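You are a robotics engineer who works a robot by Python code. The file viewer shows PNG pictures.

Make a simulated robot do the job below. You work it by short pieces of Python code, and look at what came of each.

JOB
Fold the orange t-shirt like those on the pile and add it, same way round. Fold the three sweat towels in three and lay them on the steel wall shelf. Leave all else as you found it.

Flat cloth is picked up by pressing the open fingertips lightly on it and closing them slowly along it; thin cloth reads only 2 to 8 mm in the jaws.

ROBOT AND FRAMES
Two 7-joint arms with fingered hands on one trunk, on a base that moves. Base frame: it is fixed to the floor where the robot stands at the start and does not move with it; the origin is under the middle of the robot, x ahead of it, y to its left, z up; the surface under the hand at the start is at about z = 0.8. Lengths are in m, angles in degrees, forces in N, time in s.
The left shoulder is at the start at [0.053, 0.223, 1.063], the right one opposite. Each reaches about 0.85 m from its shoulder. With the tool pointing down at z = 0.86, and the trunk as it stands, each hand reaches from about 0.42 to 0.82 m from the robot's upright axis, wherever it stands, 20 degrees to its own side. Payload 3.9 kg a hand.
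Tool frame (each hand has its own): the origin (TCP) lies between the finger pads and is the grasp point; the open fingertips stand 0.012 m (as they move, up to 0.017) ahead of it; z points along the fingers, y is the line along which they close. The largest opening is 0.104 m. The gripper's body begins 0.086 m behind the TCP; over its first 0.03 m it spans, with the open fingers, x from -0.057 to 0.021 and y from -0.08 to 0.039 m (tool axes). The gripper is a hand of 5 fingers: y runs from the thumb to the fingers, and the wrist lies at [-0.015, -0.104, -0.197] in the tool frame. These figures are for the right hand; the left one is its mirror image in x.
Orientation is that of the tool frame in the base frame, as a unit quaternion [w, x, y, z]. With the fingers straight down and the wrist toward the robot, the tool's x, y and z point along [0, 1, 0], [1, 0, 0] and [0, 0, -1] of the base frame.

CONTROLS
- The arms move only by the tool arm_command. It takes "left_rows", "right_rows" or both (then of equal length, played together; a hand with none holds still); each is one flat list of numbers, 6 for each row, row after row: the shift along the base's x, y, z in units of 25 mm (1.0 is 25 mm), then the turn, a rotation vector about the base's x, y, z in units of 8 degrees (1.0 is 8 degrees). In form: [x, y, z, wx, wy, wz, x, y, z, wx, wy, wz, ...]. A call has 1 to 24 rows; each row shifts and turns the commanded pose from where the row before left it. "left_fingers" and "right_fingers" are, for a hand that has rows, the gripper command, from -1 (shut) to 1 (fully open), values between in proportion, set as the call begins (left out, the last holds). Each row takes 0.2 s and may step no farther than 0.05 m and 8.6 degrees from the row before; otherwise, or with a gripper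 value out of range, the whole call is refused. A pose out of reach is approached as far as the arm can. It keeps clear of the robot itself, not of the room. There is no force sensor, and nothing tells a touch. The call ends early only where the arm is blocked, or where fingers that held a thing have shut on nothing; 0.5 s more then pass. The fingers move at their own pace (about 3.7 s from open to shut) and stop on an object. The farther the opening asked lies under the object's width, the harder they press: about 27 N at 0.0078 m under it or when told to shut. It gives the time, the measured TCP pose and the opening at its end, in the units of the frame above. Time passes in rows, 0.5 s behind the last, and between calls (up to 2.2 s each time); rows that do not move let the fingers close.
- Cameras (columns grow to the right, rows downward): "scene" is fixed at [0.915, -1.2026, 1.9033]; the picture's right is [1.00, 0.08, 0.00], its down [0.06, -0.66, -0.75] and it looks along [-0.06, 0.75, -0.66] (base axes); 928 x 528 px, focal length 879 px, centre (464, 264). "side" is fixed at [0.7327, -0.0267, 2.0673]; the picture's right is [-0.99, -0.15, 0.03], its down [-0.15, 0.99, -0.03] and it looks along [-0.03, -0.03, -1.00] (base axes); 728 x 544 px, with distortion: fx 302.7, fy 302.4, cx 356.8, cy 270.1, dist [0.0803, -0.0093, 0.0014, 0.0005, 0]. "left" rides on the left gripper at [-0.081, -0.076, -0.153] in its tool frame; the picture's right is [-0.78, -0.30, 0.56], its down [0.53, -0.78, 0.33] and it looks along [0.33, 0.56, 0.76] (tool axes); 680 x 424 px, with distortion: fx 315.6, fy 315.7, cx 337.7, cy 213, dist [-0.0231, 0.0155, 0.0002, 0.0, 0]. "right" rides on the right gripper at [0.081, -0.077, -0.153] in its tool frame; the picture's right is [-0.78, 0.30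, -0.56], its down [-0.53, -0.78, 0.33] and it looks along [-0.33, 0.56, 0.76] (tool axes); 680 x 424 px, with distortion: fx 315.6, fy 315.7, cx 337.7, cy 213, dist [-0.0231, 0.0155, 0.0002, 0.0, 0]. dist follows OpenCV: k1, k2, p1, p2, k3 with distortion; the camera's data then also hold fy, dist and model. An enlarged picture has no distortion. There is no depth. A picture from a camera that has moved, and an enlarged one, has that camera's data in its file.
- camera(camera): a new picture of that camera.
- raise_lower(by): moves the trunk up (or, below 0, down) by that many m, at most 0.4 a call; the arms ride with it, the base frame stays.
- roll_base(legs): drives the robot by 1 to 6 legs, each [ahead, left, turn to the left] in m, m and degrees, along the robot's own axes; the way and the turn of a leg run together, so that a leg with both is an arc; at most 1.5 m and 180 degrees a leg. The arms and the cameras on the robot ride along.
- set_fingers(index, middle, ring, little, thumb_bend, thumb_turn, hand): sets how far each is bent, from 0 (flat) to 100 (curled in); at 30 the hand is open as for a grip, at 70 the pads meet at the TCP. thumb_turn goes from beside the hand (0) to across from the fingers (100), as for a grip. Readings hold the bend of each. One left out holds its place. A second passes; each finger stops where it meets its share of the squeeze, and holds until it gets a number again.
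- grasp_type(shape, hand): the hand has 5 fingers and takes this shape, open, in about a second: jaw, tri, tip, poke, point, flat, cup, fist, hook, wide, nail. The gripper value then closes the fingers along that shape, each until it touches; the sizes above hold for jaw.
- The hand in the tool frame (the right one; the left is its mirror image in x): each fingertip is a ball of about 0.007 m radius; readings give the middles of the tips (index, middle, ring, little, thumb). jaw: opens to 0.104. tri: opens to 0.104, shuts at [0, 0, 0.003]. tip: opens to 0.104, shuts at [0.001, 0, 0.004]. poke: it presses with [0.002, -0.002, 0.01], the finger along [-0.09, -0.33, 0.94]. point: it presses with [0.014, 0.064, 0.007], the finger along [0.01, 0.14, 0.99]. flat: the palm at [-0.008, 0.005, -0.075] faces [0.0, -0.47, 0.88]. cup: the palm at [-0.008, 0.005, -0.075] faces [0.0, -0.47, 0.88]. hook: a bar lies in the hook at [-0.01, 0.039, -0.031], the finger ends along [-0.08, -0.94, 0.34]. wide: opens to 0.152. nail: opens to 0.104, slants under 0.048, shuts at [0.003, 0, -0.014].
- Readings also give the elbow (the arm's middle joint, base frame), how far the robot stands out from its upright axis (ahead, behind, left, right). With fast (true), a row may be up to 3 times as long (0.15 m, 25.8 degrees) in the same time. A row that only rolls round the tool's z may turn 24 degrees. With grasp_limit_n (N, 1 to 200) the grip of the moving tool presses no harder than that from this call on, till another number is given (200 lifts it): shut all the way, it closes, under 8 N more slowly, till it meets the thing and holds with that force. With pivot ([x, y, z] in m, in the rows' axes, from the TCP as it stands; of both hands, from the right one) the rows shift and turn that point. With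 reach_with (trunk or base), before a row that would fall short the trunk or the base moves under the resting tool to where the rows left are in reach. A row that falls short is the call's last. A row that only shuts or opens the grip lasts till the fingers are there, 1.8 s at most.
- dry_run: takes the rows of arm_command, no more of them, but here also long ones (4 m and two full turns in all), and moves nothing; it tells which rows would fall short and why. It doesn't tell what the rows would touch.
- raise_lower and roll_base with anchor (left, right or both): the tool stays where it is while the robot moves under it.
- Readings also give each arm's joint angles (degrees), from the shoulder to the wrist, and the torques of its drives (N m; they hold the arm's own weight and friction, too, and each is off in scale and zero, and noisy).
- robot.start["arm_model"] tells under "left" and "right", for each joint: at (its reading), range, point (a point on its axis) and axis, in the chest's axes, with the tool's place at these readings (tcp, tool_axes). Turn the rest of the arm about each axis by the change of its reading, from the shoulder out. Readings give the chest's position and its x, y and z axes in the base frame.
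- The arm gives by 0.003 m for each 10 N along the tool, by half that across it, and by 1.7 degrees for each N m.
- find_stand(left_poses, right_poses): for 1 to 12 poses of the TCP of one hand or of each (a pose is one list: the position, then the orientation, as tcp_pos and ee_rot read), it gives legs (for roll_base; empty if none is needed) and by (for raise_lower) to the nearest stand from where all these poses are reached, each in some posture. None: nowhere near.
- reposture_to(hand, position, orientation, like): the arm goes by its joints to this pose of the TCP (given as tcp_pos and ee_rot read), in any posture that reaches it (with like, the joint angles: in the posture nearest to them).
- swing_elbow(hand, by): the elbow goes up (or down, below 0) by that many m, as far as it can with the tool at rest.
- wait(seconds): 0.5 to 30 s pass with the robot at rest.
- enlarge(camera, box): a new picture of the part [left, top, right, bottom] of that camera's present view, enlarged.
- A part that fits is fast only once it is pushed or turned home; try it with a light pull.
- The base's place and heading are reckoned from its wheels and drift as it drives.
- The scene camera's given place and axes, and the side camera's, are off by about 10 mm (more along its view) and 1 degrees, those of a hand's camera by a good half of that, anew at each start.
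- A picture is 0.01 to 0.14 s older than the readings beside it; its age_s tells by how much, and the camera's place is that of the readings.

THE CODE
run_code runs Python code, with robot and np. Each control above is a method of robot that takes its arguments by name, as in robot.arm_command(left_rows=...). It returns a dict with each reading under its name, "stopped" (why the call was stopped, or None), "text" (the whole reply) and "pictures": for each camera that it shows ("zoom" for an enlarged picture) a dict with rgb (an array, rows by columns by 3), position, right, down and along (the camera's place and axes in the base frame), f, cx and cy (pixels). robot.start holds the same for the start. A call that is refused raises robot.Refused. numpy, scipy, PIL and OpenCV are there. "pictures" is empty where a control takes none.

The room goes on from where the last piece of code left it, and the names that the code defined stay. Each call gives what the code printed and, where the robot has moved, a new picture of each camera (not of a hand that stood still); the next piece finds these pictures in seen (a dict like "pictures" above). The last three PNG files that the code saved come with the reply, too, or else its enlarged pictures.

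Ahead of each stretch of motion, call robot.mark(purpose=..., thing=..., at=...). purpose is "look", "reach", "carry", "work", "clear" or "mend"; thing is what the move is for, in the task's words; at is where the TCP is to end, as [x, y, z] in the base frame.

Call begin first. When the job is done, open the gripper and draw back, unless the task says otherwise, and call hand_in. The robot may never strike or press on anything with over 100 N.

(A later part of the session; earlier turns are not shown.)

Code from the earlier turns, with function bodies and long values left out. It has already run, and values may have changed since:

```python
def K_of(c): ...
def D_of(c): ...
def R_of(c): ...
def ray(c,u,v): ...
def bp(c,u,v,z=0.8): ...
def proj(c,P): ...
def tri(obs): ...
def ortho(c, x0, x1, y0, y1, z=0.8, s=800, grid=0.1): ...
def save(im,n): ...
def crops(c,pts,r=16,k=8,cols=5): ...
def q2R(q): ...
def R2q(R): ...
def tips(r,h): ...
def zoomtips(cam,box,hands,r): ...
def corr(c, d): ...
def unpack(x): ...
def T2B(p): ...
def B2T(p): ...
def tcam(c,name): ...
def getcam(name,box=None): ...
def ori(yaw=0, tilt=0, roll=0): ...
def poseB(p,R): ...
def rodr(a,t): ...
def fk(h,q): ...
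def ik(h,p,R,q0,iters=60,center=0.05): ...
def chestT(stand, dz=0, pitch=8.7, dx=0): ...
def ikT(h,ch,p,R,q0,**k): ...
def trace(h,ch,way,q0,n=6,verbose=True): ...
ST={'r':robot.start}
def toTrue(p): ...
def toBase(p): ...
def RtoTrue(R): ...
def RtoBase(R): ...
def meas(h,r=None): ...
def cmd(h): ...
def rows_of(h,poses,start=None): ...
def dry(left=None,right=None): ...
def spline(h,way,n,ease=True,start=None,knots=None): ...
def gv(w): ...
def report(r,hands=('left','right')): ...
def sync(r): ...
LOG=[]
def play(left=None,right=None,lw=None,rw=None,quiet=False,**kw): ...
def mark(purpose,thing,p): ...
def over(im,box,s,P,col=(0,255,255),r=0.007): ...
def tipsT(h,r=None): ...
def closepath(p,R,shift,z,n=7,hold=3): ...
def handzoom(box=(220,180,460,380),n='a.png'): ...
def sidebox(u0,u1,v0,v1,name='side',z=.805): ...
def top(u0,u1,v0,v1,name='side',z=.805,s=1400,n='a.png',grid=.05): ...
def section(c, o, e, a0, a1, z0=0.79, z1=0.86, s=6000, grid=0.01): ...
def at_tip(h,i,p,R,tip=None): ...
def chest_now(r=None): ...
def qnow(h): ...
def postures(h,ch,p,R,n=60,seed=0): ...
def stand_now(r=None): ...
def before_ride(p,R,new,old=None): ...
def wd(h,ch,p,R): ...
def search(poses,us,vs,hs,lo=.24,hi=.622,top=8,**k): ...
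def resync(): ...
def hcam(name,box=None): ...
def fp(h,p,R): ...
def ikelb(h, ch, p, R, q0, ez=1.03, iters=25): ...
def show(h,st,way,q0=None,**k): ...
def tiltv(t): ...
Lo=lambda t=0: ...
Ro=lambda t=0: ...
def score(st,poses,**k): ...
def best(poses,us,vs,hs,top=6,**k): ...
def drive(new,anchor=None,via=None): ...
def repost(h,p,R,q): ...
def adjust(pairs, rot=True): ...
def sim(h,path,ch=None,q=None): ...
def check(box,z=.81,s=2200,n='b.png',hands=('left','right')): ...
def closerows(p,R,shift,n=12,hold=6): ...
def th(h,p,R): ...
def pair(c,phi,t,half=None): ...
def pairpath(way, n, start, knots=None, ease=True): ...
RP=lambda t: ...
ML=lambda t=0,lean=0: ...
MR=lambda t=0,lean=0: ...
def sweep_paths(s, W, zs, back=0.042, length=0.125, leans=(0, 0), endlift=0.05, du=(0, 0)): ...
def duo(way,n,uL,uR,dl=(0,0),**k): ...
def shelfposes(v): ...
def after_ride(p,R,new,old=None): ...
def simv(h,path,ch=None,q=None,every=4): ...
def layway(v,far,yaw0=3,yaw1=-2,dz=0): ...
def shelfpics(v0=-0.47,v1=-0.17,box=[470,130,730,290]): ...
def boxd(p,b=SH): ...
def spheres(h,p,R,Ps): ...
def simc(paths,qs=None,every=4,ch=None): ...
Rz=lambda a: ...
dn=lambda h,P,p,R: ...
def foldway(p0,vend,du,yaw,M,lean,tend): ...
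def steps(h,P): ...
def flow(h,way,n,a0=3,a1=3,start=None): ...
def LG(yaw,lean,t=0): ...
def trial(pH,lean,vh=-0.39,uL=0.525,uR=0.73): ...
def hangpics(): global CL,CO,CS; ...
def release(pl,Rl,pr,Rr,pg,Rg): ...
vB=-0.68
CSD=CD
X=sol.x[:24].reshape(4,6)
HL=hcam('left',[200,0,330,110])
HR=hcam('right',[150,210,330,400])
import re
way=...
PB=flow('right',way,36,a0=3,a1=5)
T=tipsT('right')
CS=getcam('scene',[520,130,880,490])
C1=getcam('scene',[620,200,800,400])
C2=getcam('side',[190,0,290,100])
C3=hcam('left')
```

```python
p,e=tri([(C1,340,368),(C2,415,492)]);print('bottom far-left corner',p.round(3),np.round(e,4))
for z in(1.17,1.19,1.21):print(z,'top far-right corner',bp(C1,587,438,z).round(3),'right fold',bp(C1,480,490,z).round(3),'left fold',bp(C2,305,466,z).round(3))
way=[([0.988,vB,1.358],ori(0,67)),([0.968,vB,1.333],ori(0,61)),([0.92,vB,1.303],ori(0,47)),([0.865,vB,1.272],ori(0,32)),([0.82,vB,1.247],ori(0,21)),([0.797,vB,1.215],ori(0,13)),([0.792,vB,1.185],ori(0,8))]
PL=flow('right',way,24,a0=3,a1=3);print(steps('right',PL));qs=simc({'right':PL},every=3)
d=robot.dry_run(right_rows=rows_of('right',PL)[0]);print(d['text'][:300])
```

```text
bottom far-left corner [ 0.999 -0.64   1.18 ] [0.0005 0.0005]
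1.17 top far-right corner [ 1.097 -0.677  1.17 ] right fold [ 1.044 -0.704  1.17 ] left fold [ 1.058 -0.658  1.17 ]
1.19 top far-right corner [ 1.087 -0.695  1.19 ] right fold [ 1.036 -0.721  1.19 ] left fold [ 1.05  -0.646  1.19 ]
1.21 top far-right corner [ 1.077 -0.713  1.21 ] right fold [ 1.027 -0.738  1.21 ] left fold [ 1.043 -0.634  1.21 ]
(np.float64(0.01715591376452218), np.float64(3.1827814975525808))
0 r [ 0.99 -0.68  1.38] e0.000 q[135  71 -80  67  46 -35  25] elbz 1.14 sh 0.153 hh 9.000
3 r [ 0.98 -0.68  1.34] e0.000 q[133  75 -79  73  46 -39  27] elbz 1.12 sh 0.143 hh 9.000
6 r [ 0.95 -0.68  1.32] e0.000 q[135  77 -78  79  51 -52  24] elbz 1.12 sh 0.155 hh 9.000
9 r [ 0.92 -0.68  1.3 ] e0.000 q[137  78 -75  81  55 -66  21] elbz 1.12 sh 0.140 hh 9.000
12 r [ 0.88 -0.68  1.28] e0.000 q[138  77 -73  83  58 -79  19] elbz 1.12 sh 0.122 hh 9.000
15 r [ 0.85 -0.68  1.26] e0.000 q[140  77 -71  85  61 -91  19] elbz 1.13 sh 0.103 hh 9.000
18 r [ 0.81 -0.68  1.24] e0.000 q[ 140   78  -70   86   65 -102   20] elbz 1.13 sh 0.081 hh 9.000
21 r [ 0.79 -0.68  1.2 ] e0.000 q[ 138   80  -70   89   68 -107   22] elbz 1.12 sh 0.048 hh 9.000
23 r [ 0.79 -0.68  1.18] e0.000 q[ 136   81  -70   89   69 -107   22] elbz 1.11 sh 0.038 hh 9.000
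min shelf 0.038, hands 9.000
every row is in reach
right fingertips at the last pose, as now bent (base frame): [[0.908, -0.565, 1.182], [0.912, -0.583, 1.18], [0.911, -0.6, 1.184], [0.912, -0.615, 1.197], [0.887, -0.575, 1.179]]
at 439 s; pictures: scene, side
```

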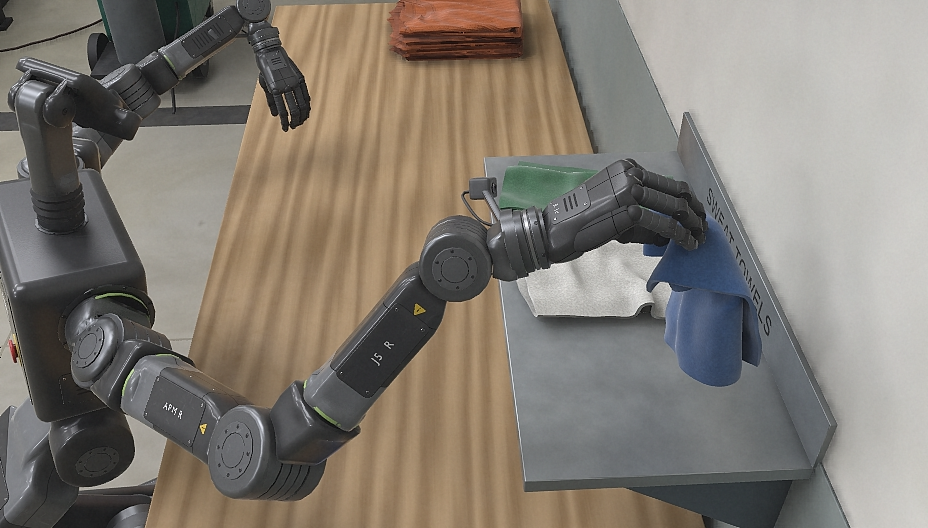

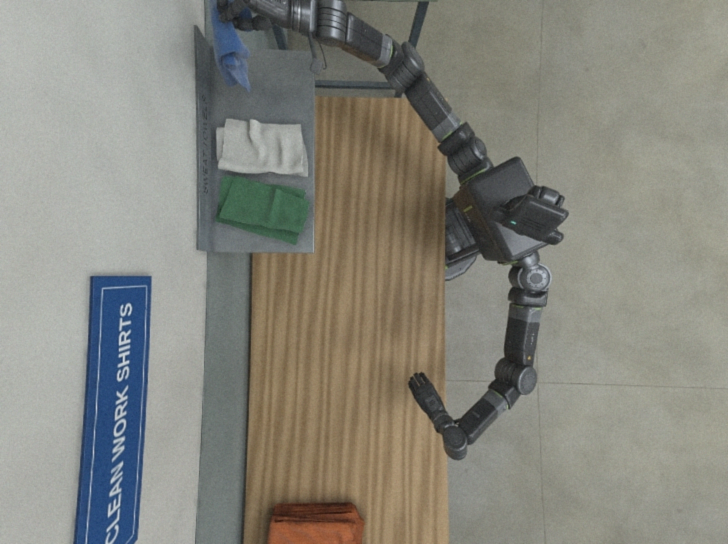

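```python
vB=-0.685
way=[([0.988,-0.683,1.358],ori(0,67)),([0.968,vB,1.333],ori(0,61)),([0.92,vB,1.303],ori(0,47)),([0.865,vB,1.272],ori(0,32)),([0.82,vB,1.247],ori(0,21)),([0.798,vB,1.215],ori(0,13)),([0.794,vB,1.19],ori(0,9))]
PL=flow('right',way,24,a0=3,a1=3)
mark('carry','blue sweat towel',PL[-1][0])
r=play(None,PL)
T=tipsT('right');print(T.round(4),np.linalg.norm(T[:3]-T[4],axis=1).round(4))
shelfpics(-0.82,-0.52,[450,250,800,500])
```

```text
{"right joints allow a turn about the tool's z of": [30.0, -80.0]}
t 443.7 stopped None base [0.2558, -0.3319, 35.1] chest [0.2682, -0.3212, 1.0704]
r tcp [ 0.7926 -0.6856  1.1905] dev mm [-1.4 -0.6  0.5] ang [ 0.1 -0.  -0.1] w 0.0 tipz [1.1864 1.1864 1.1903 1.2027 1.1834] elb [ 0.52 -0.79  1.12] 
   q [143.1, 81.4, -77.5, 88.1, 69.9, -105.8, 21.2] tq [6.75, -10.2, 4.94, -0.44, -0.24, 0.74, -0.3]
[[ 0.7948 -0.6793  1.1864]
 [ 0.7949 -0.6969  1.1864]
 [ 0.7925 -0.7132  1.1903]
 [ 0.7929 -0.7285  1.2027]
 [ 0.7727 -0.6852  1.1834]] [0.0231 0.0253 0.035 ]
at 444 s; pictures: scene, right, side, b.png, c.png, a.png
```

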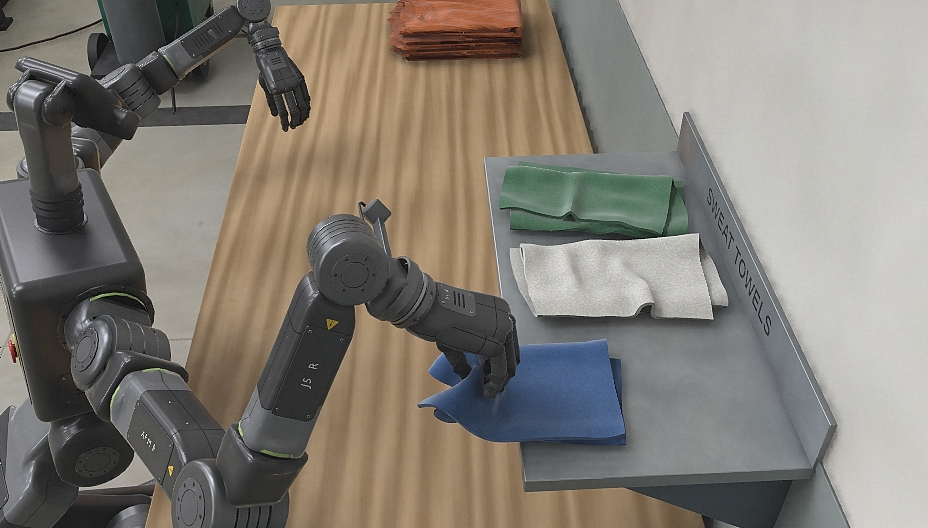

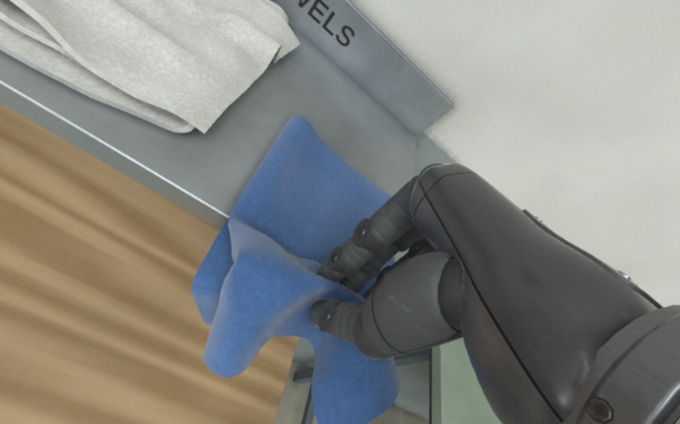

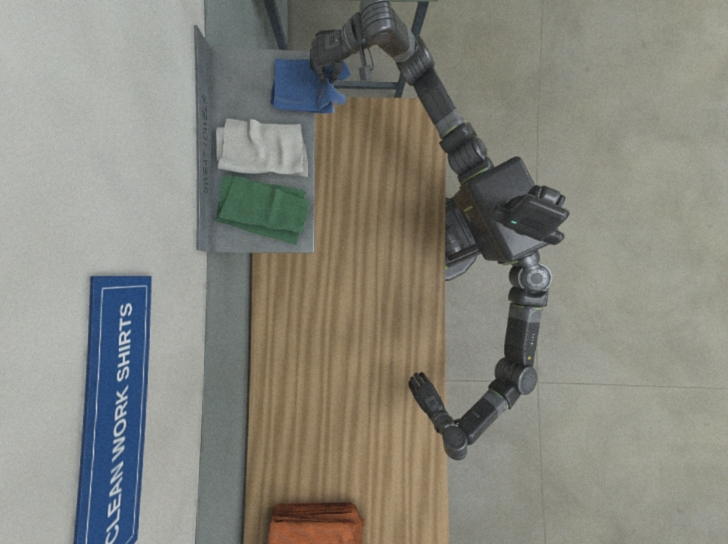

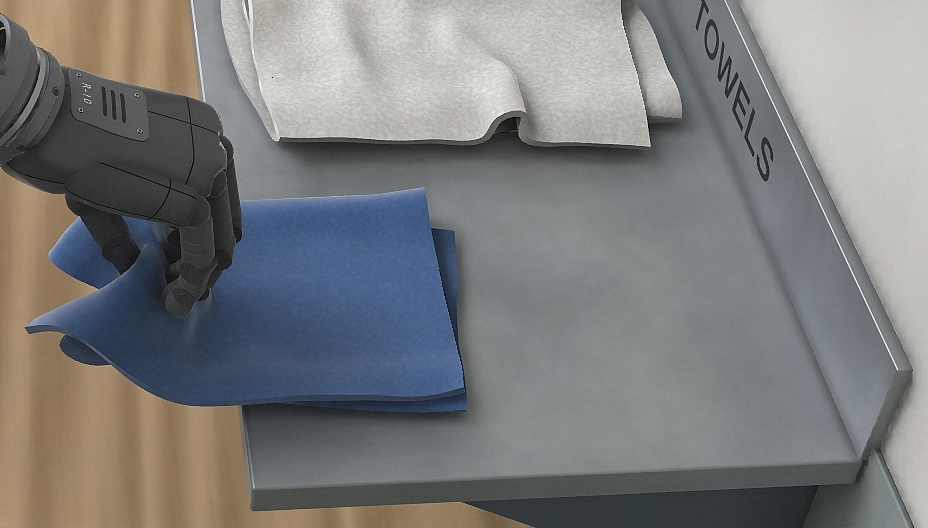

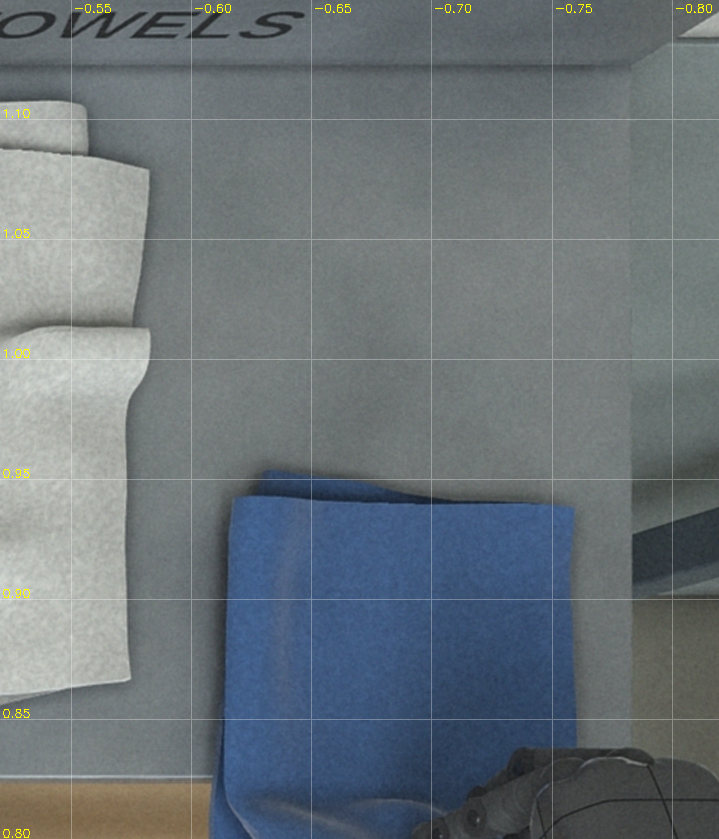

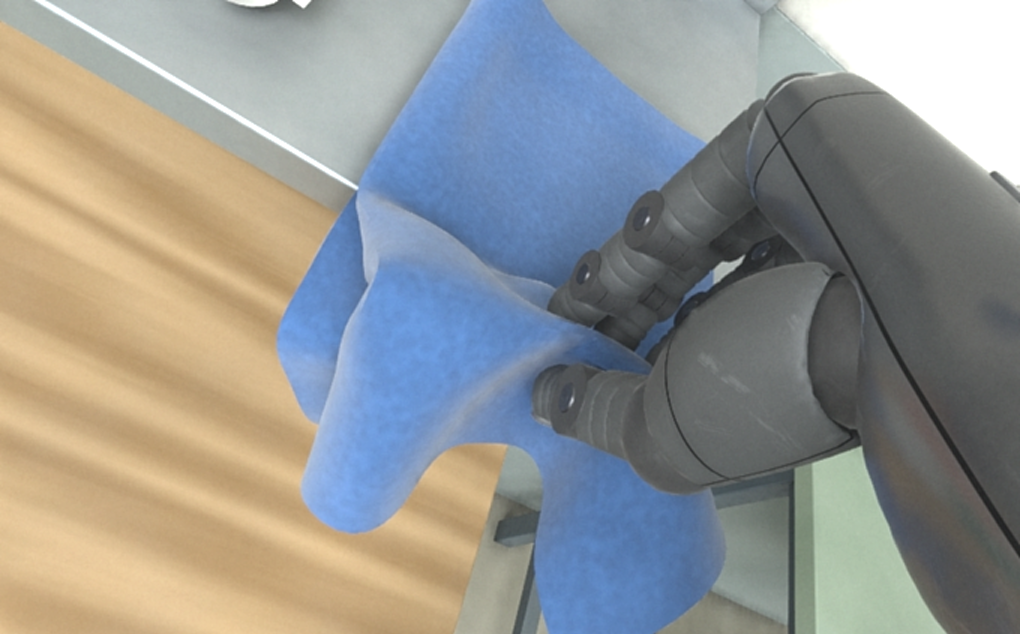

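```python
for l in LOG:
    m=re.search(r'time_s: ([\d.]+)',l)
    if m and 314<float(m.group(1))<345:
        b=re.search(r'right_bend: (\[.*?\])',l);p=eval(re.search(r'right_tcp_pos: (\[.*?\])',l).group(1));q=eval(re.search(r'right_ee_rot: (\[.*?\])',l).group(1));f=np.array(eval(re.search(r'right_fingertips: (\[\[.*?\]\])',l).group(1)))
        z=q2R(q).apply([0,0,1]);print(m.group(1),b.group(1),p,'tilt',np.degrees(np.arccos(-z[2])).round(1),'tips',f.round(4).tolist())
mark('work','blue sweat towel',cmd('right')[0])
r=robot.set_fingers(ring=34,hand='right');ST['r']=r;print(r['right_bend'])
```

```text
315.6 [71.0, 71.0, 72.0, 44.0, 60.0, 100.0] [0.8815, -0.3958, 1.165] tilt 6.2 tips [[0.0068, -0.0005, 0.0028], [-0.0108, 0.0009, 0.004], [-0.0282, -0.0006, 0.0002], [-0.0433, 0.0436, -0.0127], [-0.0004, -0.0204, 0.0029]]
316.9 [71.0, 71.0, 66.0, 44.0, 60.0, 100.0] [0.8815, -0.3959, 1.165] tilt 6.2 tips [[0.0068, -0.0005, 0.0028], [-0.0108, 0.0009, 0.004], [-0.0274, 0.0107, 0.002], [-0.0433, 0.0436, -0.0127], [-0.0004, -0.0204, 0.0029]]
318.3 [71.0, 71.0, 57.0, 44.0, 60.0, 100.0] [0.8812, -0.3959, 1.1525] tilt 0.2 tips [[0.0068, -0.0005, 0.0028], [-0.0103, -0.0004, 0.004], [-0.0261, 0.0205, 0.0041], [-0.0433, 0.0436, -0.0127], [-0.0004, -0.0204, 0.0029]]
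319.7 [71.0, 71.0, 49.0, 44.0, 61.0, 100.0] [0.8814, -0.3961, 1.1664] tilt 3.2 tips [[0.0068, -0.0005, 0.0028], [-0.0103, -0.0004, 0.004], [-0.0261, 0.033, 0.0038], [-0.0433, 0.0436, -0.0127], [-0.0004, -0.0204, 0.0029]]
321.1 [71.0, 71.0, 40.0, 44.0, 61.0, 100.0] [0.8813, -0.3961, 1.1664] tilt 3.2 tips [[0.0068, -0.0005, 0.0028], [-0.0103, -0.0004, 0.004], [-0.0262, 0.046, 0.0018], [-0.0433, 0.0436, -0.0127], [-0.0004, -0.0204, 0.0029]]
323.6 [71.0, 72.0, 36.0, 44.0, 60.0, 100.0] [0.9279, -0.3888, 1.1608] tilt 1.7 tips [[0.0062, -0.0008, 0.0025], [-0.0109, -0.001, 0.0044], [-0.0271, 0.0515, 0.0008], [-0.0433, 0.0436, -0.0127], [0.0012, -0.0223, 0.0032]]
325.6 [73.0, 73.0, 37.0, 44.0, 34.0, 100.0] [0.9297, -0.3887, 1.1587] tilt 1.3 tips [[0.0064, -0.0056, 0.0009], [-0.0106, -0.0027, 0.0014], [-0.0271, 0.0515, 0.0008], [-0.0433, 0.0436, -0.0127], [-0.0061, -0.0557, 0.0021]]
330.7 [73.0, 73.0, 37.0, 44.0, 15.0, 100.0] [1.0301, -0.3742, 1.1578] tilt 1.7 tips [[0.0044, -0.0078, 0.0001], [-0.0094, -0.0044, 0.002], [-0.0271, 0.0515, 0.0008], [-0.0433, 0.0436, -0.0127], [-0.0094, -0.0688, -0.0026]]
333.1 [73.0, 73.0, 34.0, 44.0, 15.0, 100.0] [1.043, -0.3813, 1.2053] tilt 9.9 tips [[0.0052, -0.006, 0.0019], [-0.0098, -0.0043, 0.003], [-0.027, 0.0548, 0.0004], [-0.0433, 0.0436, -0.0127], [-0.0093, -0.0696, -0.0042]]
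338.4 [36.0, 35.0, 37.0, 39.0, 38.0, 98.0] [0.8577, -0.2113, 1.1591] tilt 0.7 tips [[0.0069, 0.0526, 0.0038], [-0.0111, 0.0514, 0.0038], [-0.0271, 0.0512, 0.0009], [-0.0425, 0.0504, -0.0148], [-0.0003, -0.0521, 0.0029]]
[70.0, 71.0, 65.0, 72.0, 67.0, 100.0]
at 445 s; pictures: scene, right, side
```

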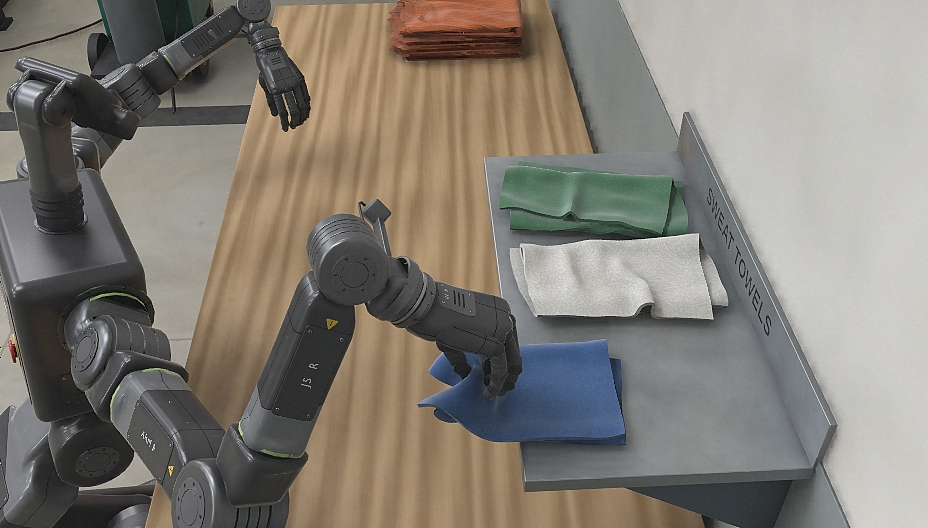

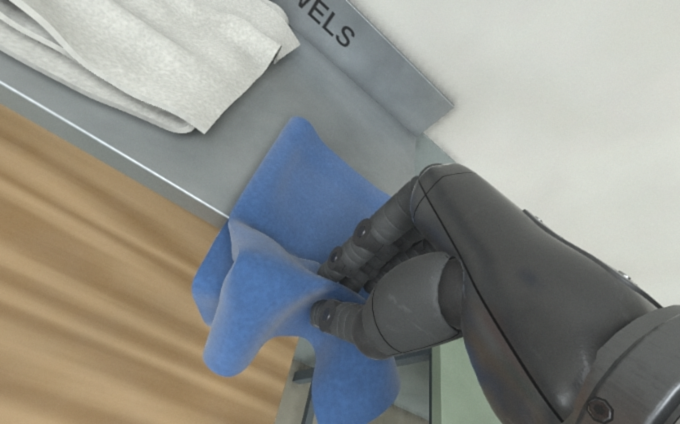

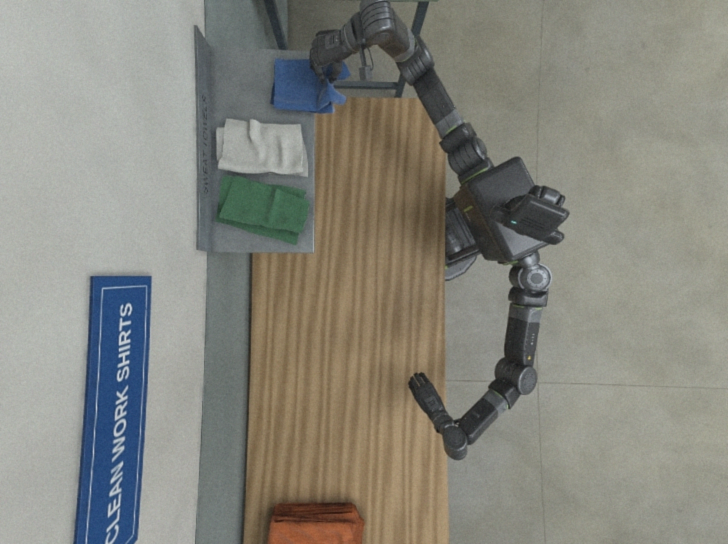

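```python
print(robot.start['arm_model']['right'].keys() if isinstance(robot.start['arm_model']['right'],dict) else '')
am=robot.start['arm_model']['right'];print([j['range'] for j in am['joints']] if 'joints' in am else am)
TP=np.array([[0.0066,-0.0006,0.0027],[-0.0108,0.0,0.004],[-0.0271,0.0535,0.0006],[0,-0.021,0.003]])
for t,ro in[(0,0),(-3,0),(0,5),(0,-5),(-2,5),(-2,-5)]:
    R=ori(0,t,ro);print(t,ro,(R.apply(TP)[:,2]*1000).round(1))
    simc({'right':spline('right',[([0.79,-0.684,1.157],R)],6)},every=10)
```

```text
dict_keys(['at', 'range', 'point', 'axis', 'slides', 'tcp', 'tool_axes'])
{'at': [124.63, 5.74, -89.37, 104.3, -100.63, 92.24, -81.68], 'range': [[-66.0, 170.0], [-23.0, 147.0], [-147.0, 147.0], [2.0, 144.0], [-164.0, 164.0], [-115.0, 115.0], [-172.0, 172.0]], 'point': [[0.0388, -0.156, 0.0001], [0.0388, -0.2255, 0.0], [0.1192, -0.2355, 0.0556], [0.3084, -0.2388, 0.1868], [0.3121, -0.1401, 0.191], [0.2856, 0.0633, 0.1758], [0.3249, 0.0633, 0.1373]], 'axis': [[0.0004, -1.0, -0.0023], [0.5692, 0.0021, -0.8222], [0.8181, -0.1011, 0.5661], [-0.5701, -0.013, 0.8215], [-0.1288, 0.9889, -0.0737], [-0.6923, -0.1429, -0.7073], [0.7145, 0.0015, -0.6997]], 'slides': [False, False, False, False, False, False, False], 'tcp': [0.4184, 0.0786, -0.0036], 'tool_axes': [[0.0002, 1.0, 0.0023], [0.9888, -0.0006, 0.1495], [0.1495, 0.0022, -0.9888]]}
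0 0 [-2.7 -4.  -0.6 -3. ]
0 r [ 0.79 -0.68  1.19] e0.000 q[ 142   81  -77   88   70 -106   22] elbz 1.12 sh 0.038 hh 9.000
5 r [ 0.79 -0.68  1.16] e0.000 q[ 139   81  -77   86   73 -110   22] elbz 1.11 sh 0.017 hh 9.000
min shelf 0.017, hands 9.000
-3 0 [-2.7 -4.  -3.4 -1.9]
0 r [ 0.79 -0.68  1.19] e0.000 q[ 142   81  -77   88   70 -106   21] elbz 1.12 sh 0.038 hh 9.000
5 r [ 0.79 -0.68  1.16] e0.000 q[ 139   79  -78   83   73 -112   21] elbz 1.12 sh 0.017 hh 9.000
min shelf 0.017, hands 9.000
0 5 [-2.1 -4.9 -3.  -3. ]
0 r [ 0.79 -0.68  1.19] e0.000 q[ 142   81  -77   88   71 -106   22] elbz 1.11 sh 0.038 hh 9.000
5 r [ 0.79 -0.68  1.16] e0.000 q[ 138   82  -76   84   76 -108   23] elbz 1.11 sh 0.016 hh 9.000
min shelf 0.016, hands 9.000
0 -5 [-3.3 -3.   1.8 -3. ]
0 r [ 0.79 -0.68  1.19] e0.000 q[ 142   81  -77   88   70 -106   21] elbz 1.12 sh 0.038 hh 9.000
5 r [ 0.79 -0.68  1.16] e0.000 q[ 139   80  -78   87   69 -111   20] elbz 1.12 sh 0.018 hh 9.000
min shelf 0.018, hands 9.000
-2 5 [-2.1 -4.9 -4.8 -2.3]
0 r [ 0.79 -0.68  1.19] e0.000 q[ 142   81  -77   88   71 -106   22] elbz 1.12 sh 0.038 hh 9.000
5 r [ 0.79 -0.68  1.16] e0.000 q[ 139   81  -77   82   76 -109   22] elbz 1.11 sh 0.016 hh 9.000
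min shelf 0.016, hands 9.000
-2 -5 [-3.2 -3.  -0.1 -2.3]
0 r [ 0.79 -0.68  1.19] e0.000 q[ 142   81  -78   88   70 -106   21] elbz 1.12 sh 0.038 hh 9.000
5 r [ 0.79 -0.68  1.16] e0.000 q[ 139   79  -79   85   70 -112   20] elbz 1.12 sh 0.018 hh 9.000
min shelf 0.018, hands 9.000
at 445 s; pictures: none, as the robot has not moved
```

```python
Rs=ori(0,-3,1)
P1=spline('right',[([0.789,-0.685,1.175],ori(0,4,0.5))],18,ease=False)
P1+=spline('right',[([0.789,-0.685,1.156],Rs)],6,start=P1[-1])
P2=spline('right',[([0.838,-0.681,1.1565],Rs)],8,start=P1[-1])
d=robot.dry_run(right_rows=rows_of('right',(P1+P2)[1::2])[0]);print(d['text'][:100]);assert 'every row' in d['text']
mark('carry','blue sweat towel',P2[-1][0])
r=play(None,P1);print(r['right_bend'],tipsT('right').round(4))
if r['right_bend'][2]<42 and not r['stopped']:
    r=play(None,P2);print(r['right_bend'],tipsT('right').round(4))
shelfpics(-0.82,-0.52,[450,250,800,500])
```

```text
every row is in reach
right fingertips at the last pose, as now bent (base frame): [[0.951, -0.561, 
{"right joints allow a turn about the tool's z of": [30.0, -70.0]}
t 450.4 stopped None base [0.2558, -0.3319, 35.1] chest [0.268, -0.3211, 1.0704]
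r tcp [ 0.7869 -0.6845  1.1586] dev mm [-2.1  0.5  2.6] ang [-0.2 -0.3 -0.1] w 0.0075 tipz [1.1542 1.154  1.1552 1.17   1.1557] elb [ 0.52 -0.78  1.12] 
   q [143.7, 79.7, -82.9, 82.7, 74.4, -110.8, 21.0] tq [6.78, -8.2, 5.31, -0.17, -0.14, 0.45, -0.22]
[71.0, 71.0, 34.0, 72.0, 68.0, 100.0] [[ 0.7882 -0.6782  1.1542]
 [ 0.7883 -0.6958  1.154 ]
 [ 0.842  -0.7131  1.1552]
 [ 0.7897 -0.7275  1.17  ]
 [ 0.7659 -0.684   1.1557]]
{"right joints allow a turn about the tool's z of": [80.0, -60.0]}
t 452.3 stopped None base [0.2557, -0.3319, 35.1] chest [0.2655, -0.3206, 1.0705]
r tcp [ 0.831  -0.6798  1.1634] dev mm [-7.   1.2  6.9] ang [-0.1  0.1 -0. ] w 0.0075 tipz [1.1605 1.1586 1.1597 1.1746 1.1601] elb [ 0.54 -0.76  1.14] 
   q [140.3, 73.5, -83.3, 70.9, 72.7, -105.7, 16.6] tq [5.53, -8.39, 3.3, -0.98, -0.77, 1.44, -0.23]
[71.0, 71.0, 35.0, 72.0, 67.0, 100.0] [[ 0.8295 -0.6733  1.1605]
 [ 0.8321 -0.6908  1.1586]
 [ 0.8855 -0.707   1.1597]
 [ 0.8339 -0.7228  1.1746]
 [ 0.8083 -0.6792  1.1601]]
at 453 s; pictures: scene, right, side, b.png, c.png, a.png
```

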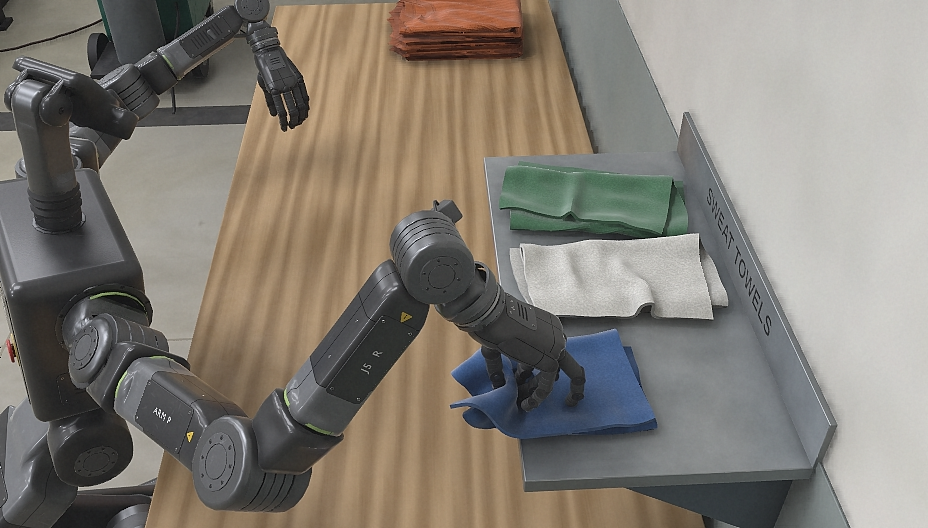

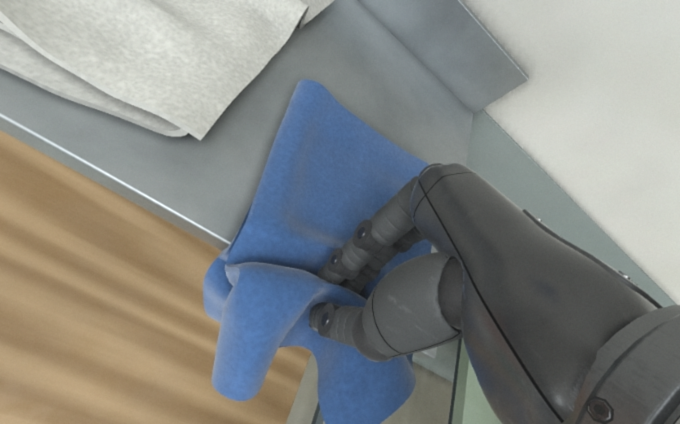

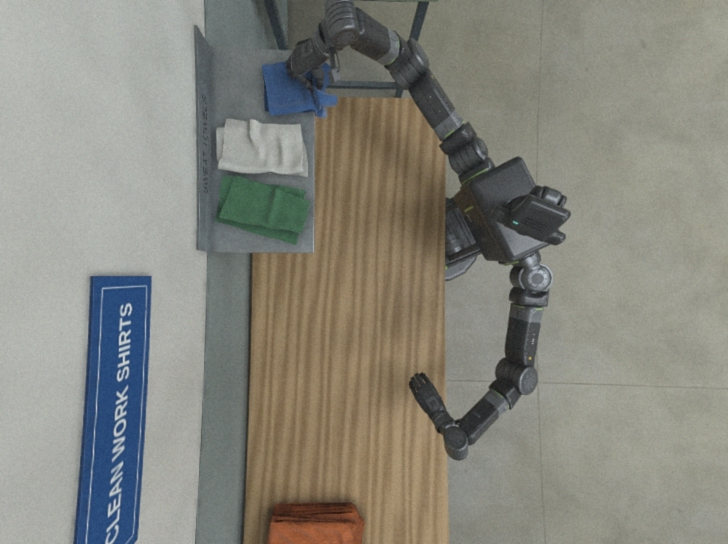

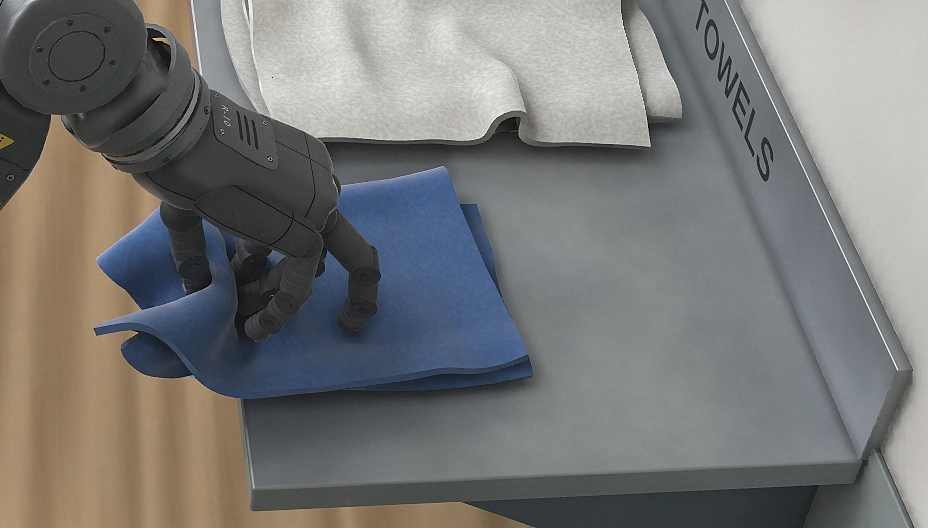

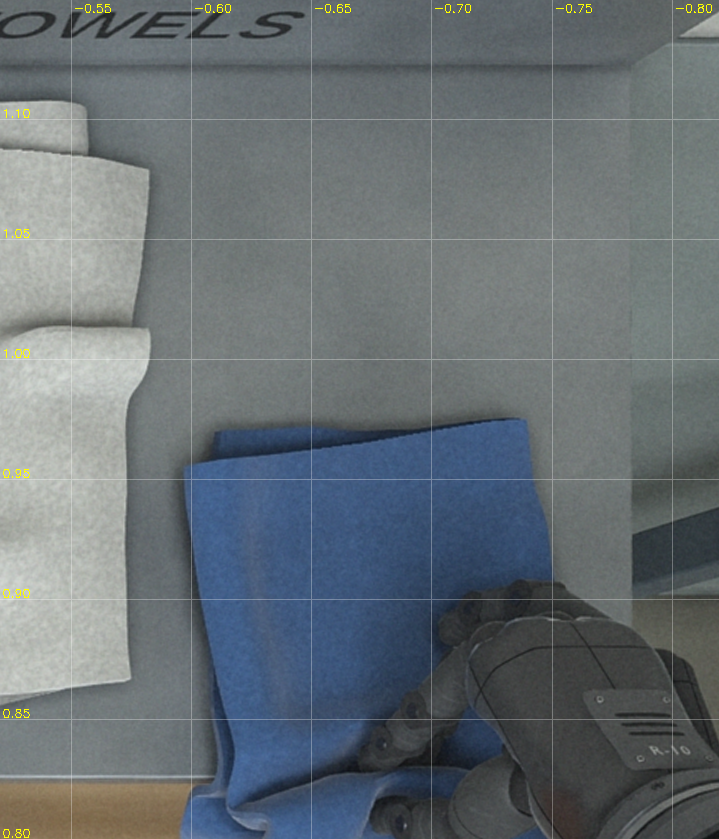

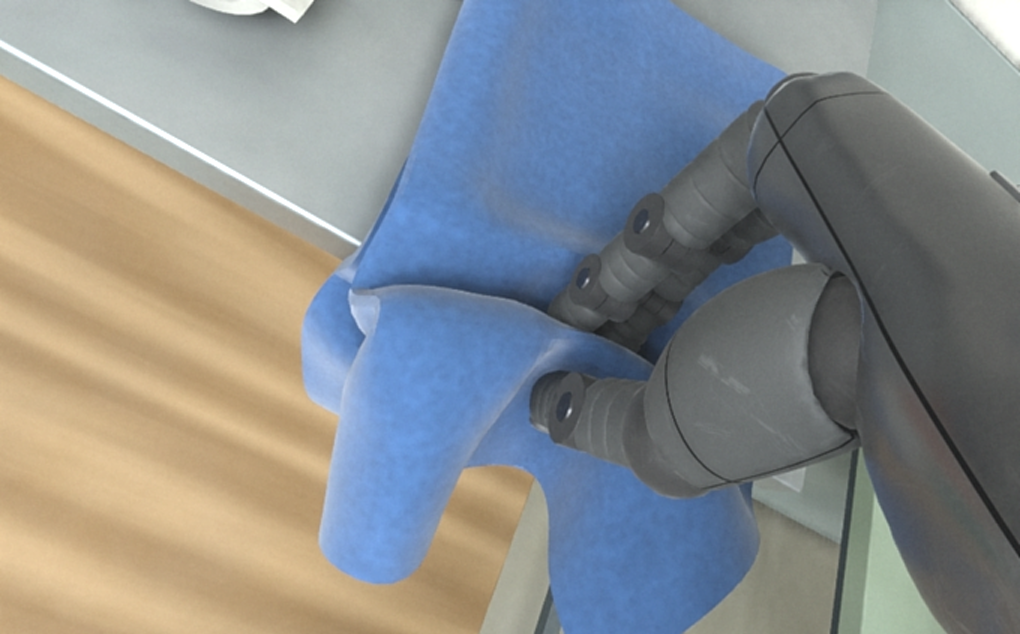

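```python
mark('carry','blue sweat towel',cmd('right')[0])
r=robot.set_fingers(thumb_bend=15,hand='right');ST['r']=r
r=robot.wait(seconds=1.2);ST['r']=r;report(r,['right']);print(r['right_bend'],tipsT('right').round(4))
shelfpics(-0.82,-0.52,[450,250,800,500])
```

```text
t 455.3 stopped None base [0.2558, -0.3319, 35.1] chest [0.268, -0.3207, 1.0703]
r tcp [ 0.8364 -0.68    1.1593] dev mm [-1.6  1.   2.8] ang [-0.2 -0.2 -0. ] w 0.0499 tipz [1.1586 1.1572 1.1555 1.1707 1.1665] elb [ 0.54 -0.76  1.14] 
   q [139.9, 73.7, -83.5, 71.1, 72.6, -105.0, 16.6] tq [8.47, -7.84, 5.03, -0.11, -0.29, 0.4, -0.29]
[73.0, 73.0, 35.0, 72.0, 19.0, 100.0] [[ 0.8305 -0.676   1.1586]
 [ 0.832  -0.6899  1.1572]
 [ 0.8893 -0.7067  1.1555]
 [ 0.8393 -0.7229  1.1707]
 [ 0.7659 -0.6884  1.1665]]
at 457 s; pictures: scene, right, side, b.png, c.png, a.png
```

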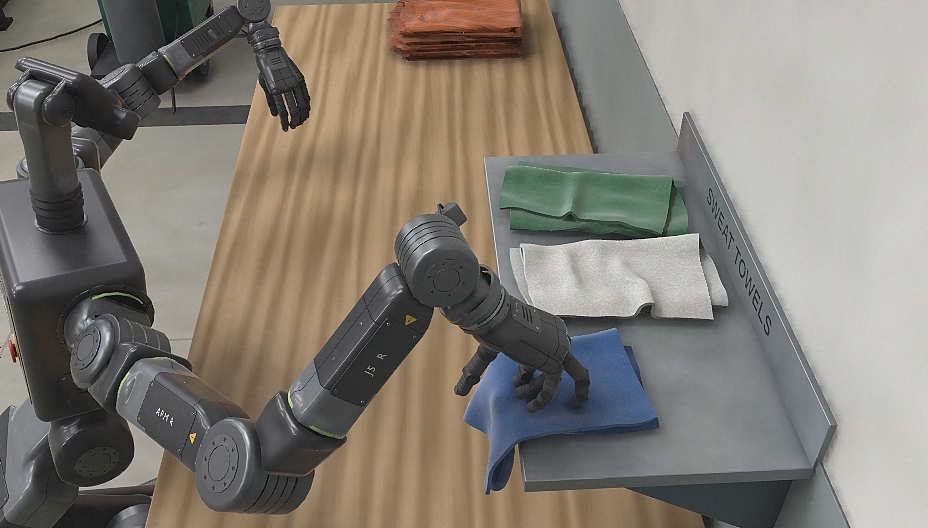

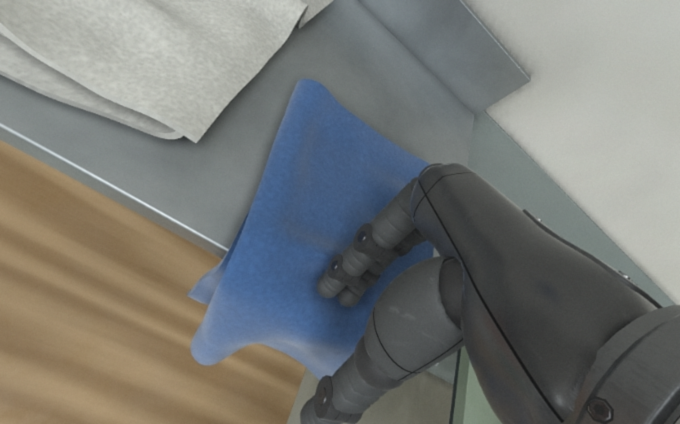

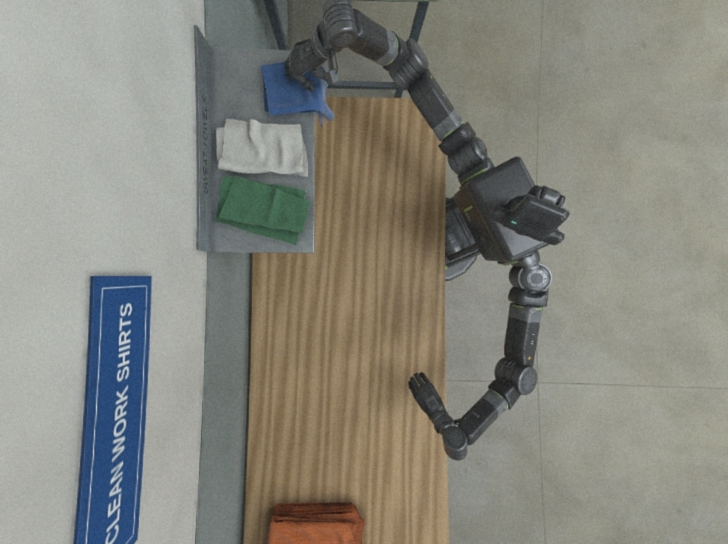

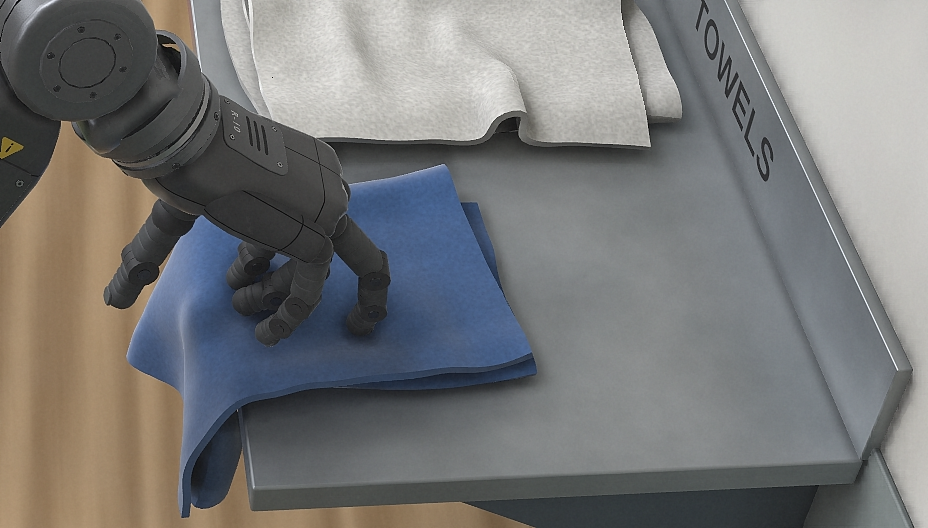

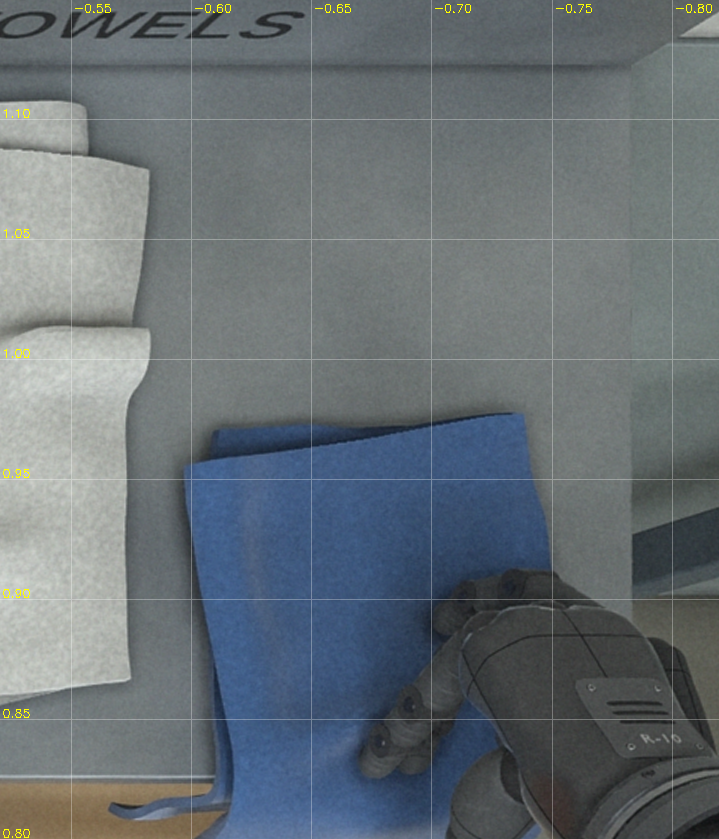

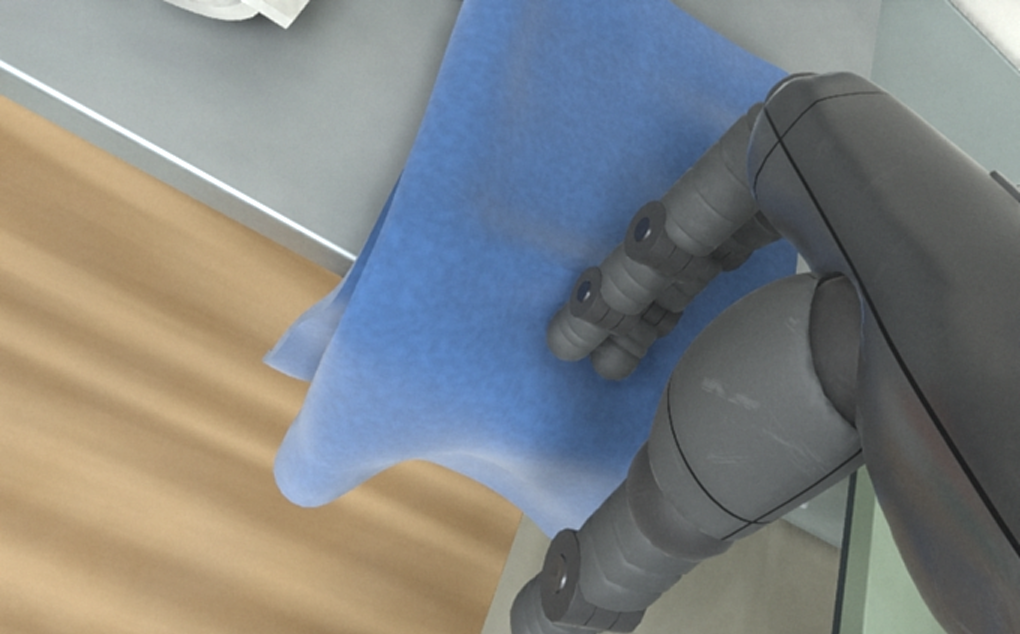

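```python
way=[([0.846,-0.681,1.1538],ori(-0.5,-1.5,-3)),([0.925,-0.682,1.1535],ori(-7,-1.5,-3))]
P3=spline('right',way,14,knots=[0,0.22,1])
P3b=spline('right',[([0.97,-0.682,1.1535],ori(-8,-1.5,-3))],6,start=P3[-1])
d=robot.dry_run(right_rows=rows_of('right',P3+P3b)[0]);print(d['text'][:300]);simc({'right':P3+P3b})
if 'every row' in d['text']:
    mark('carry','blue sweat towel',P3b[-1][0])
    r=play(None,P3);print(r['right_bend'],tipsT('right').round(4))
    shelfpics(-0.82,-0.52,[450,250,800,500])
```

```text
every row is in reach
right fingertips at the last pose, as now bent (base frame): [[1.076, -0.545, 1.154], [1.078, -0.56, 1.153], [1.135, -0.577, 1.155], [1.084, -0.592, 1.169], [1.012, -0.558, 1.161]]
0 r [ 0.84 -0.68  1.16] e0.000 q[ 139   74  -84   72   72 -105   17] elbz 1.14 sh -0.002 hh 9.000
4 r [ 0.85 -0.68  1.15] e0.000 q[ 138   73  -84   72   69 -103   16] elbz 1.14 sh -0.004 hh 9.000
8 r [ 0.88 -0.68  1.15] e0.000 q[ 136   68  -84   63   67 -100   15] elbz 1.15 sh -0.004 hh 9.000
12 r [ 0.92 -0.68  1.15] e0.000 q[134  61 -84  50  64 -96  13] elbz 1.17 sh -0.004 hh 9.000
16 r [ 0.95 -0.68  1.15] e0.000 q[133  55 -84  37  63 -91   8] elbz 1.18 sh -0.004 hh 9.000
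19 r [ 0.97 -0.68  1.15] e0.000 q[133  44 -84  16  63 -86  -1] elbz 1.21 sh -0.004 hh 9.000
min shelf -0.004, hands 9.000
{"right joints allow a turn about the tool's z of": [70.0, -30.0]}
t 461.2 stopped None base [0.2558, -0.3319, 35.1] chest [0.2678, -0.3205, 1.0706]
r tcp [ 0.9226 -0.6814  1.1567] dev mm [-2.4  0.6  3.2] ang [-0.2  0.2  0.2] w 0.0452 tipz [1.1567 1.156  1.1558 1.1711 1.1618] elb [ 0.58 -0.7   1.18] 
   q [136.3, 60.1, -88.6, 47.6, 66.5, -94.1, 12.2] tq [10.7, -6.48, 4.02, 0.4, -0.17, 0.58, -0.23]
[73.0, 73.0, 35.0, 72.0, 13.0, 100.0] [[ 0.9161 -0.6754  1.1567]
 [ 0.9165 -0.6908  1.156 ]
 [ 0.9721 -0.7143  1.1558]
 [ 0.9203 -0.7235  1.1711]
 [ 0.8557 -0.6822  1.1618]]
at 461 s; pictures: scene, right, side, b.png, c.png, a.png
```

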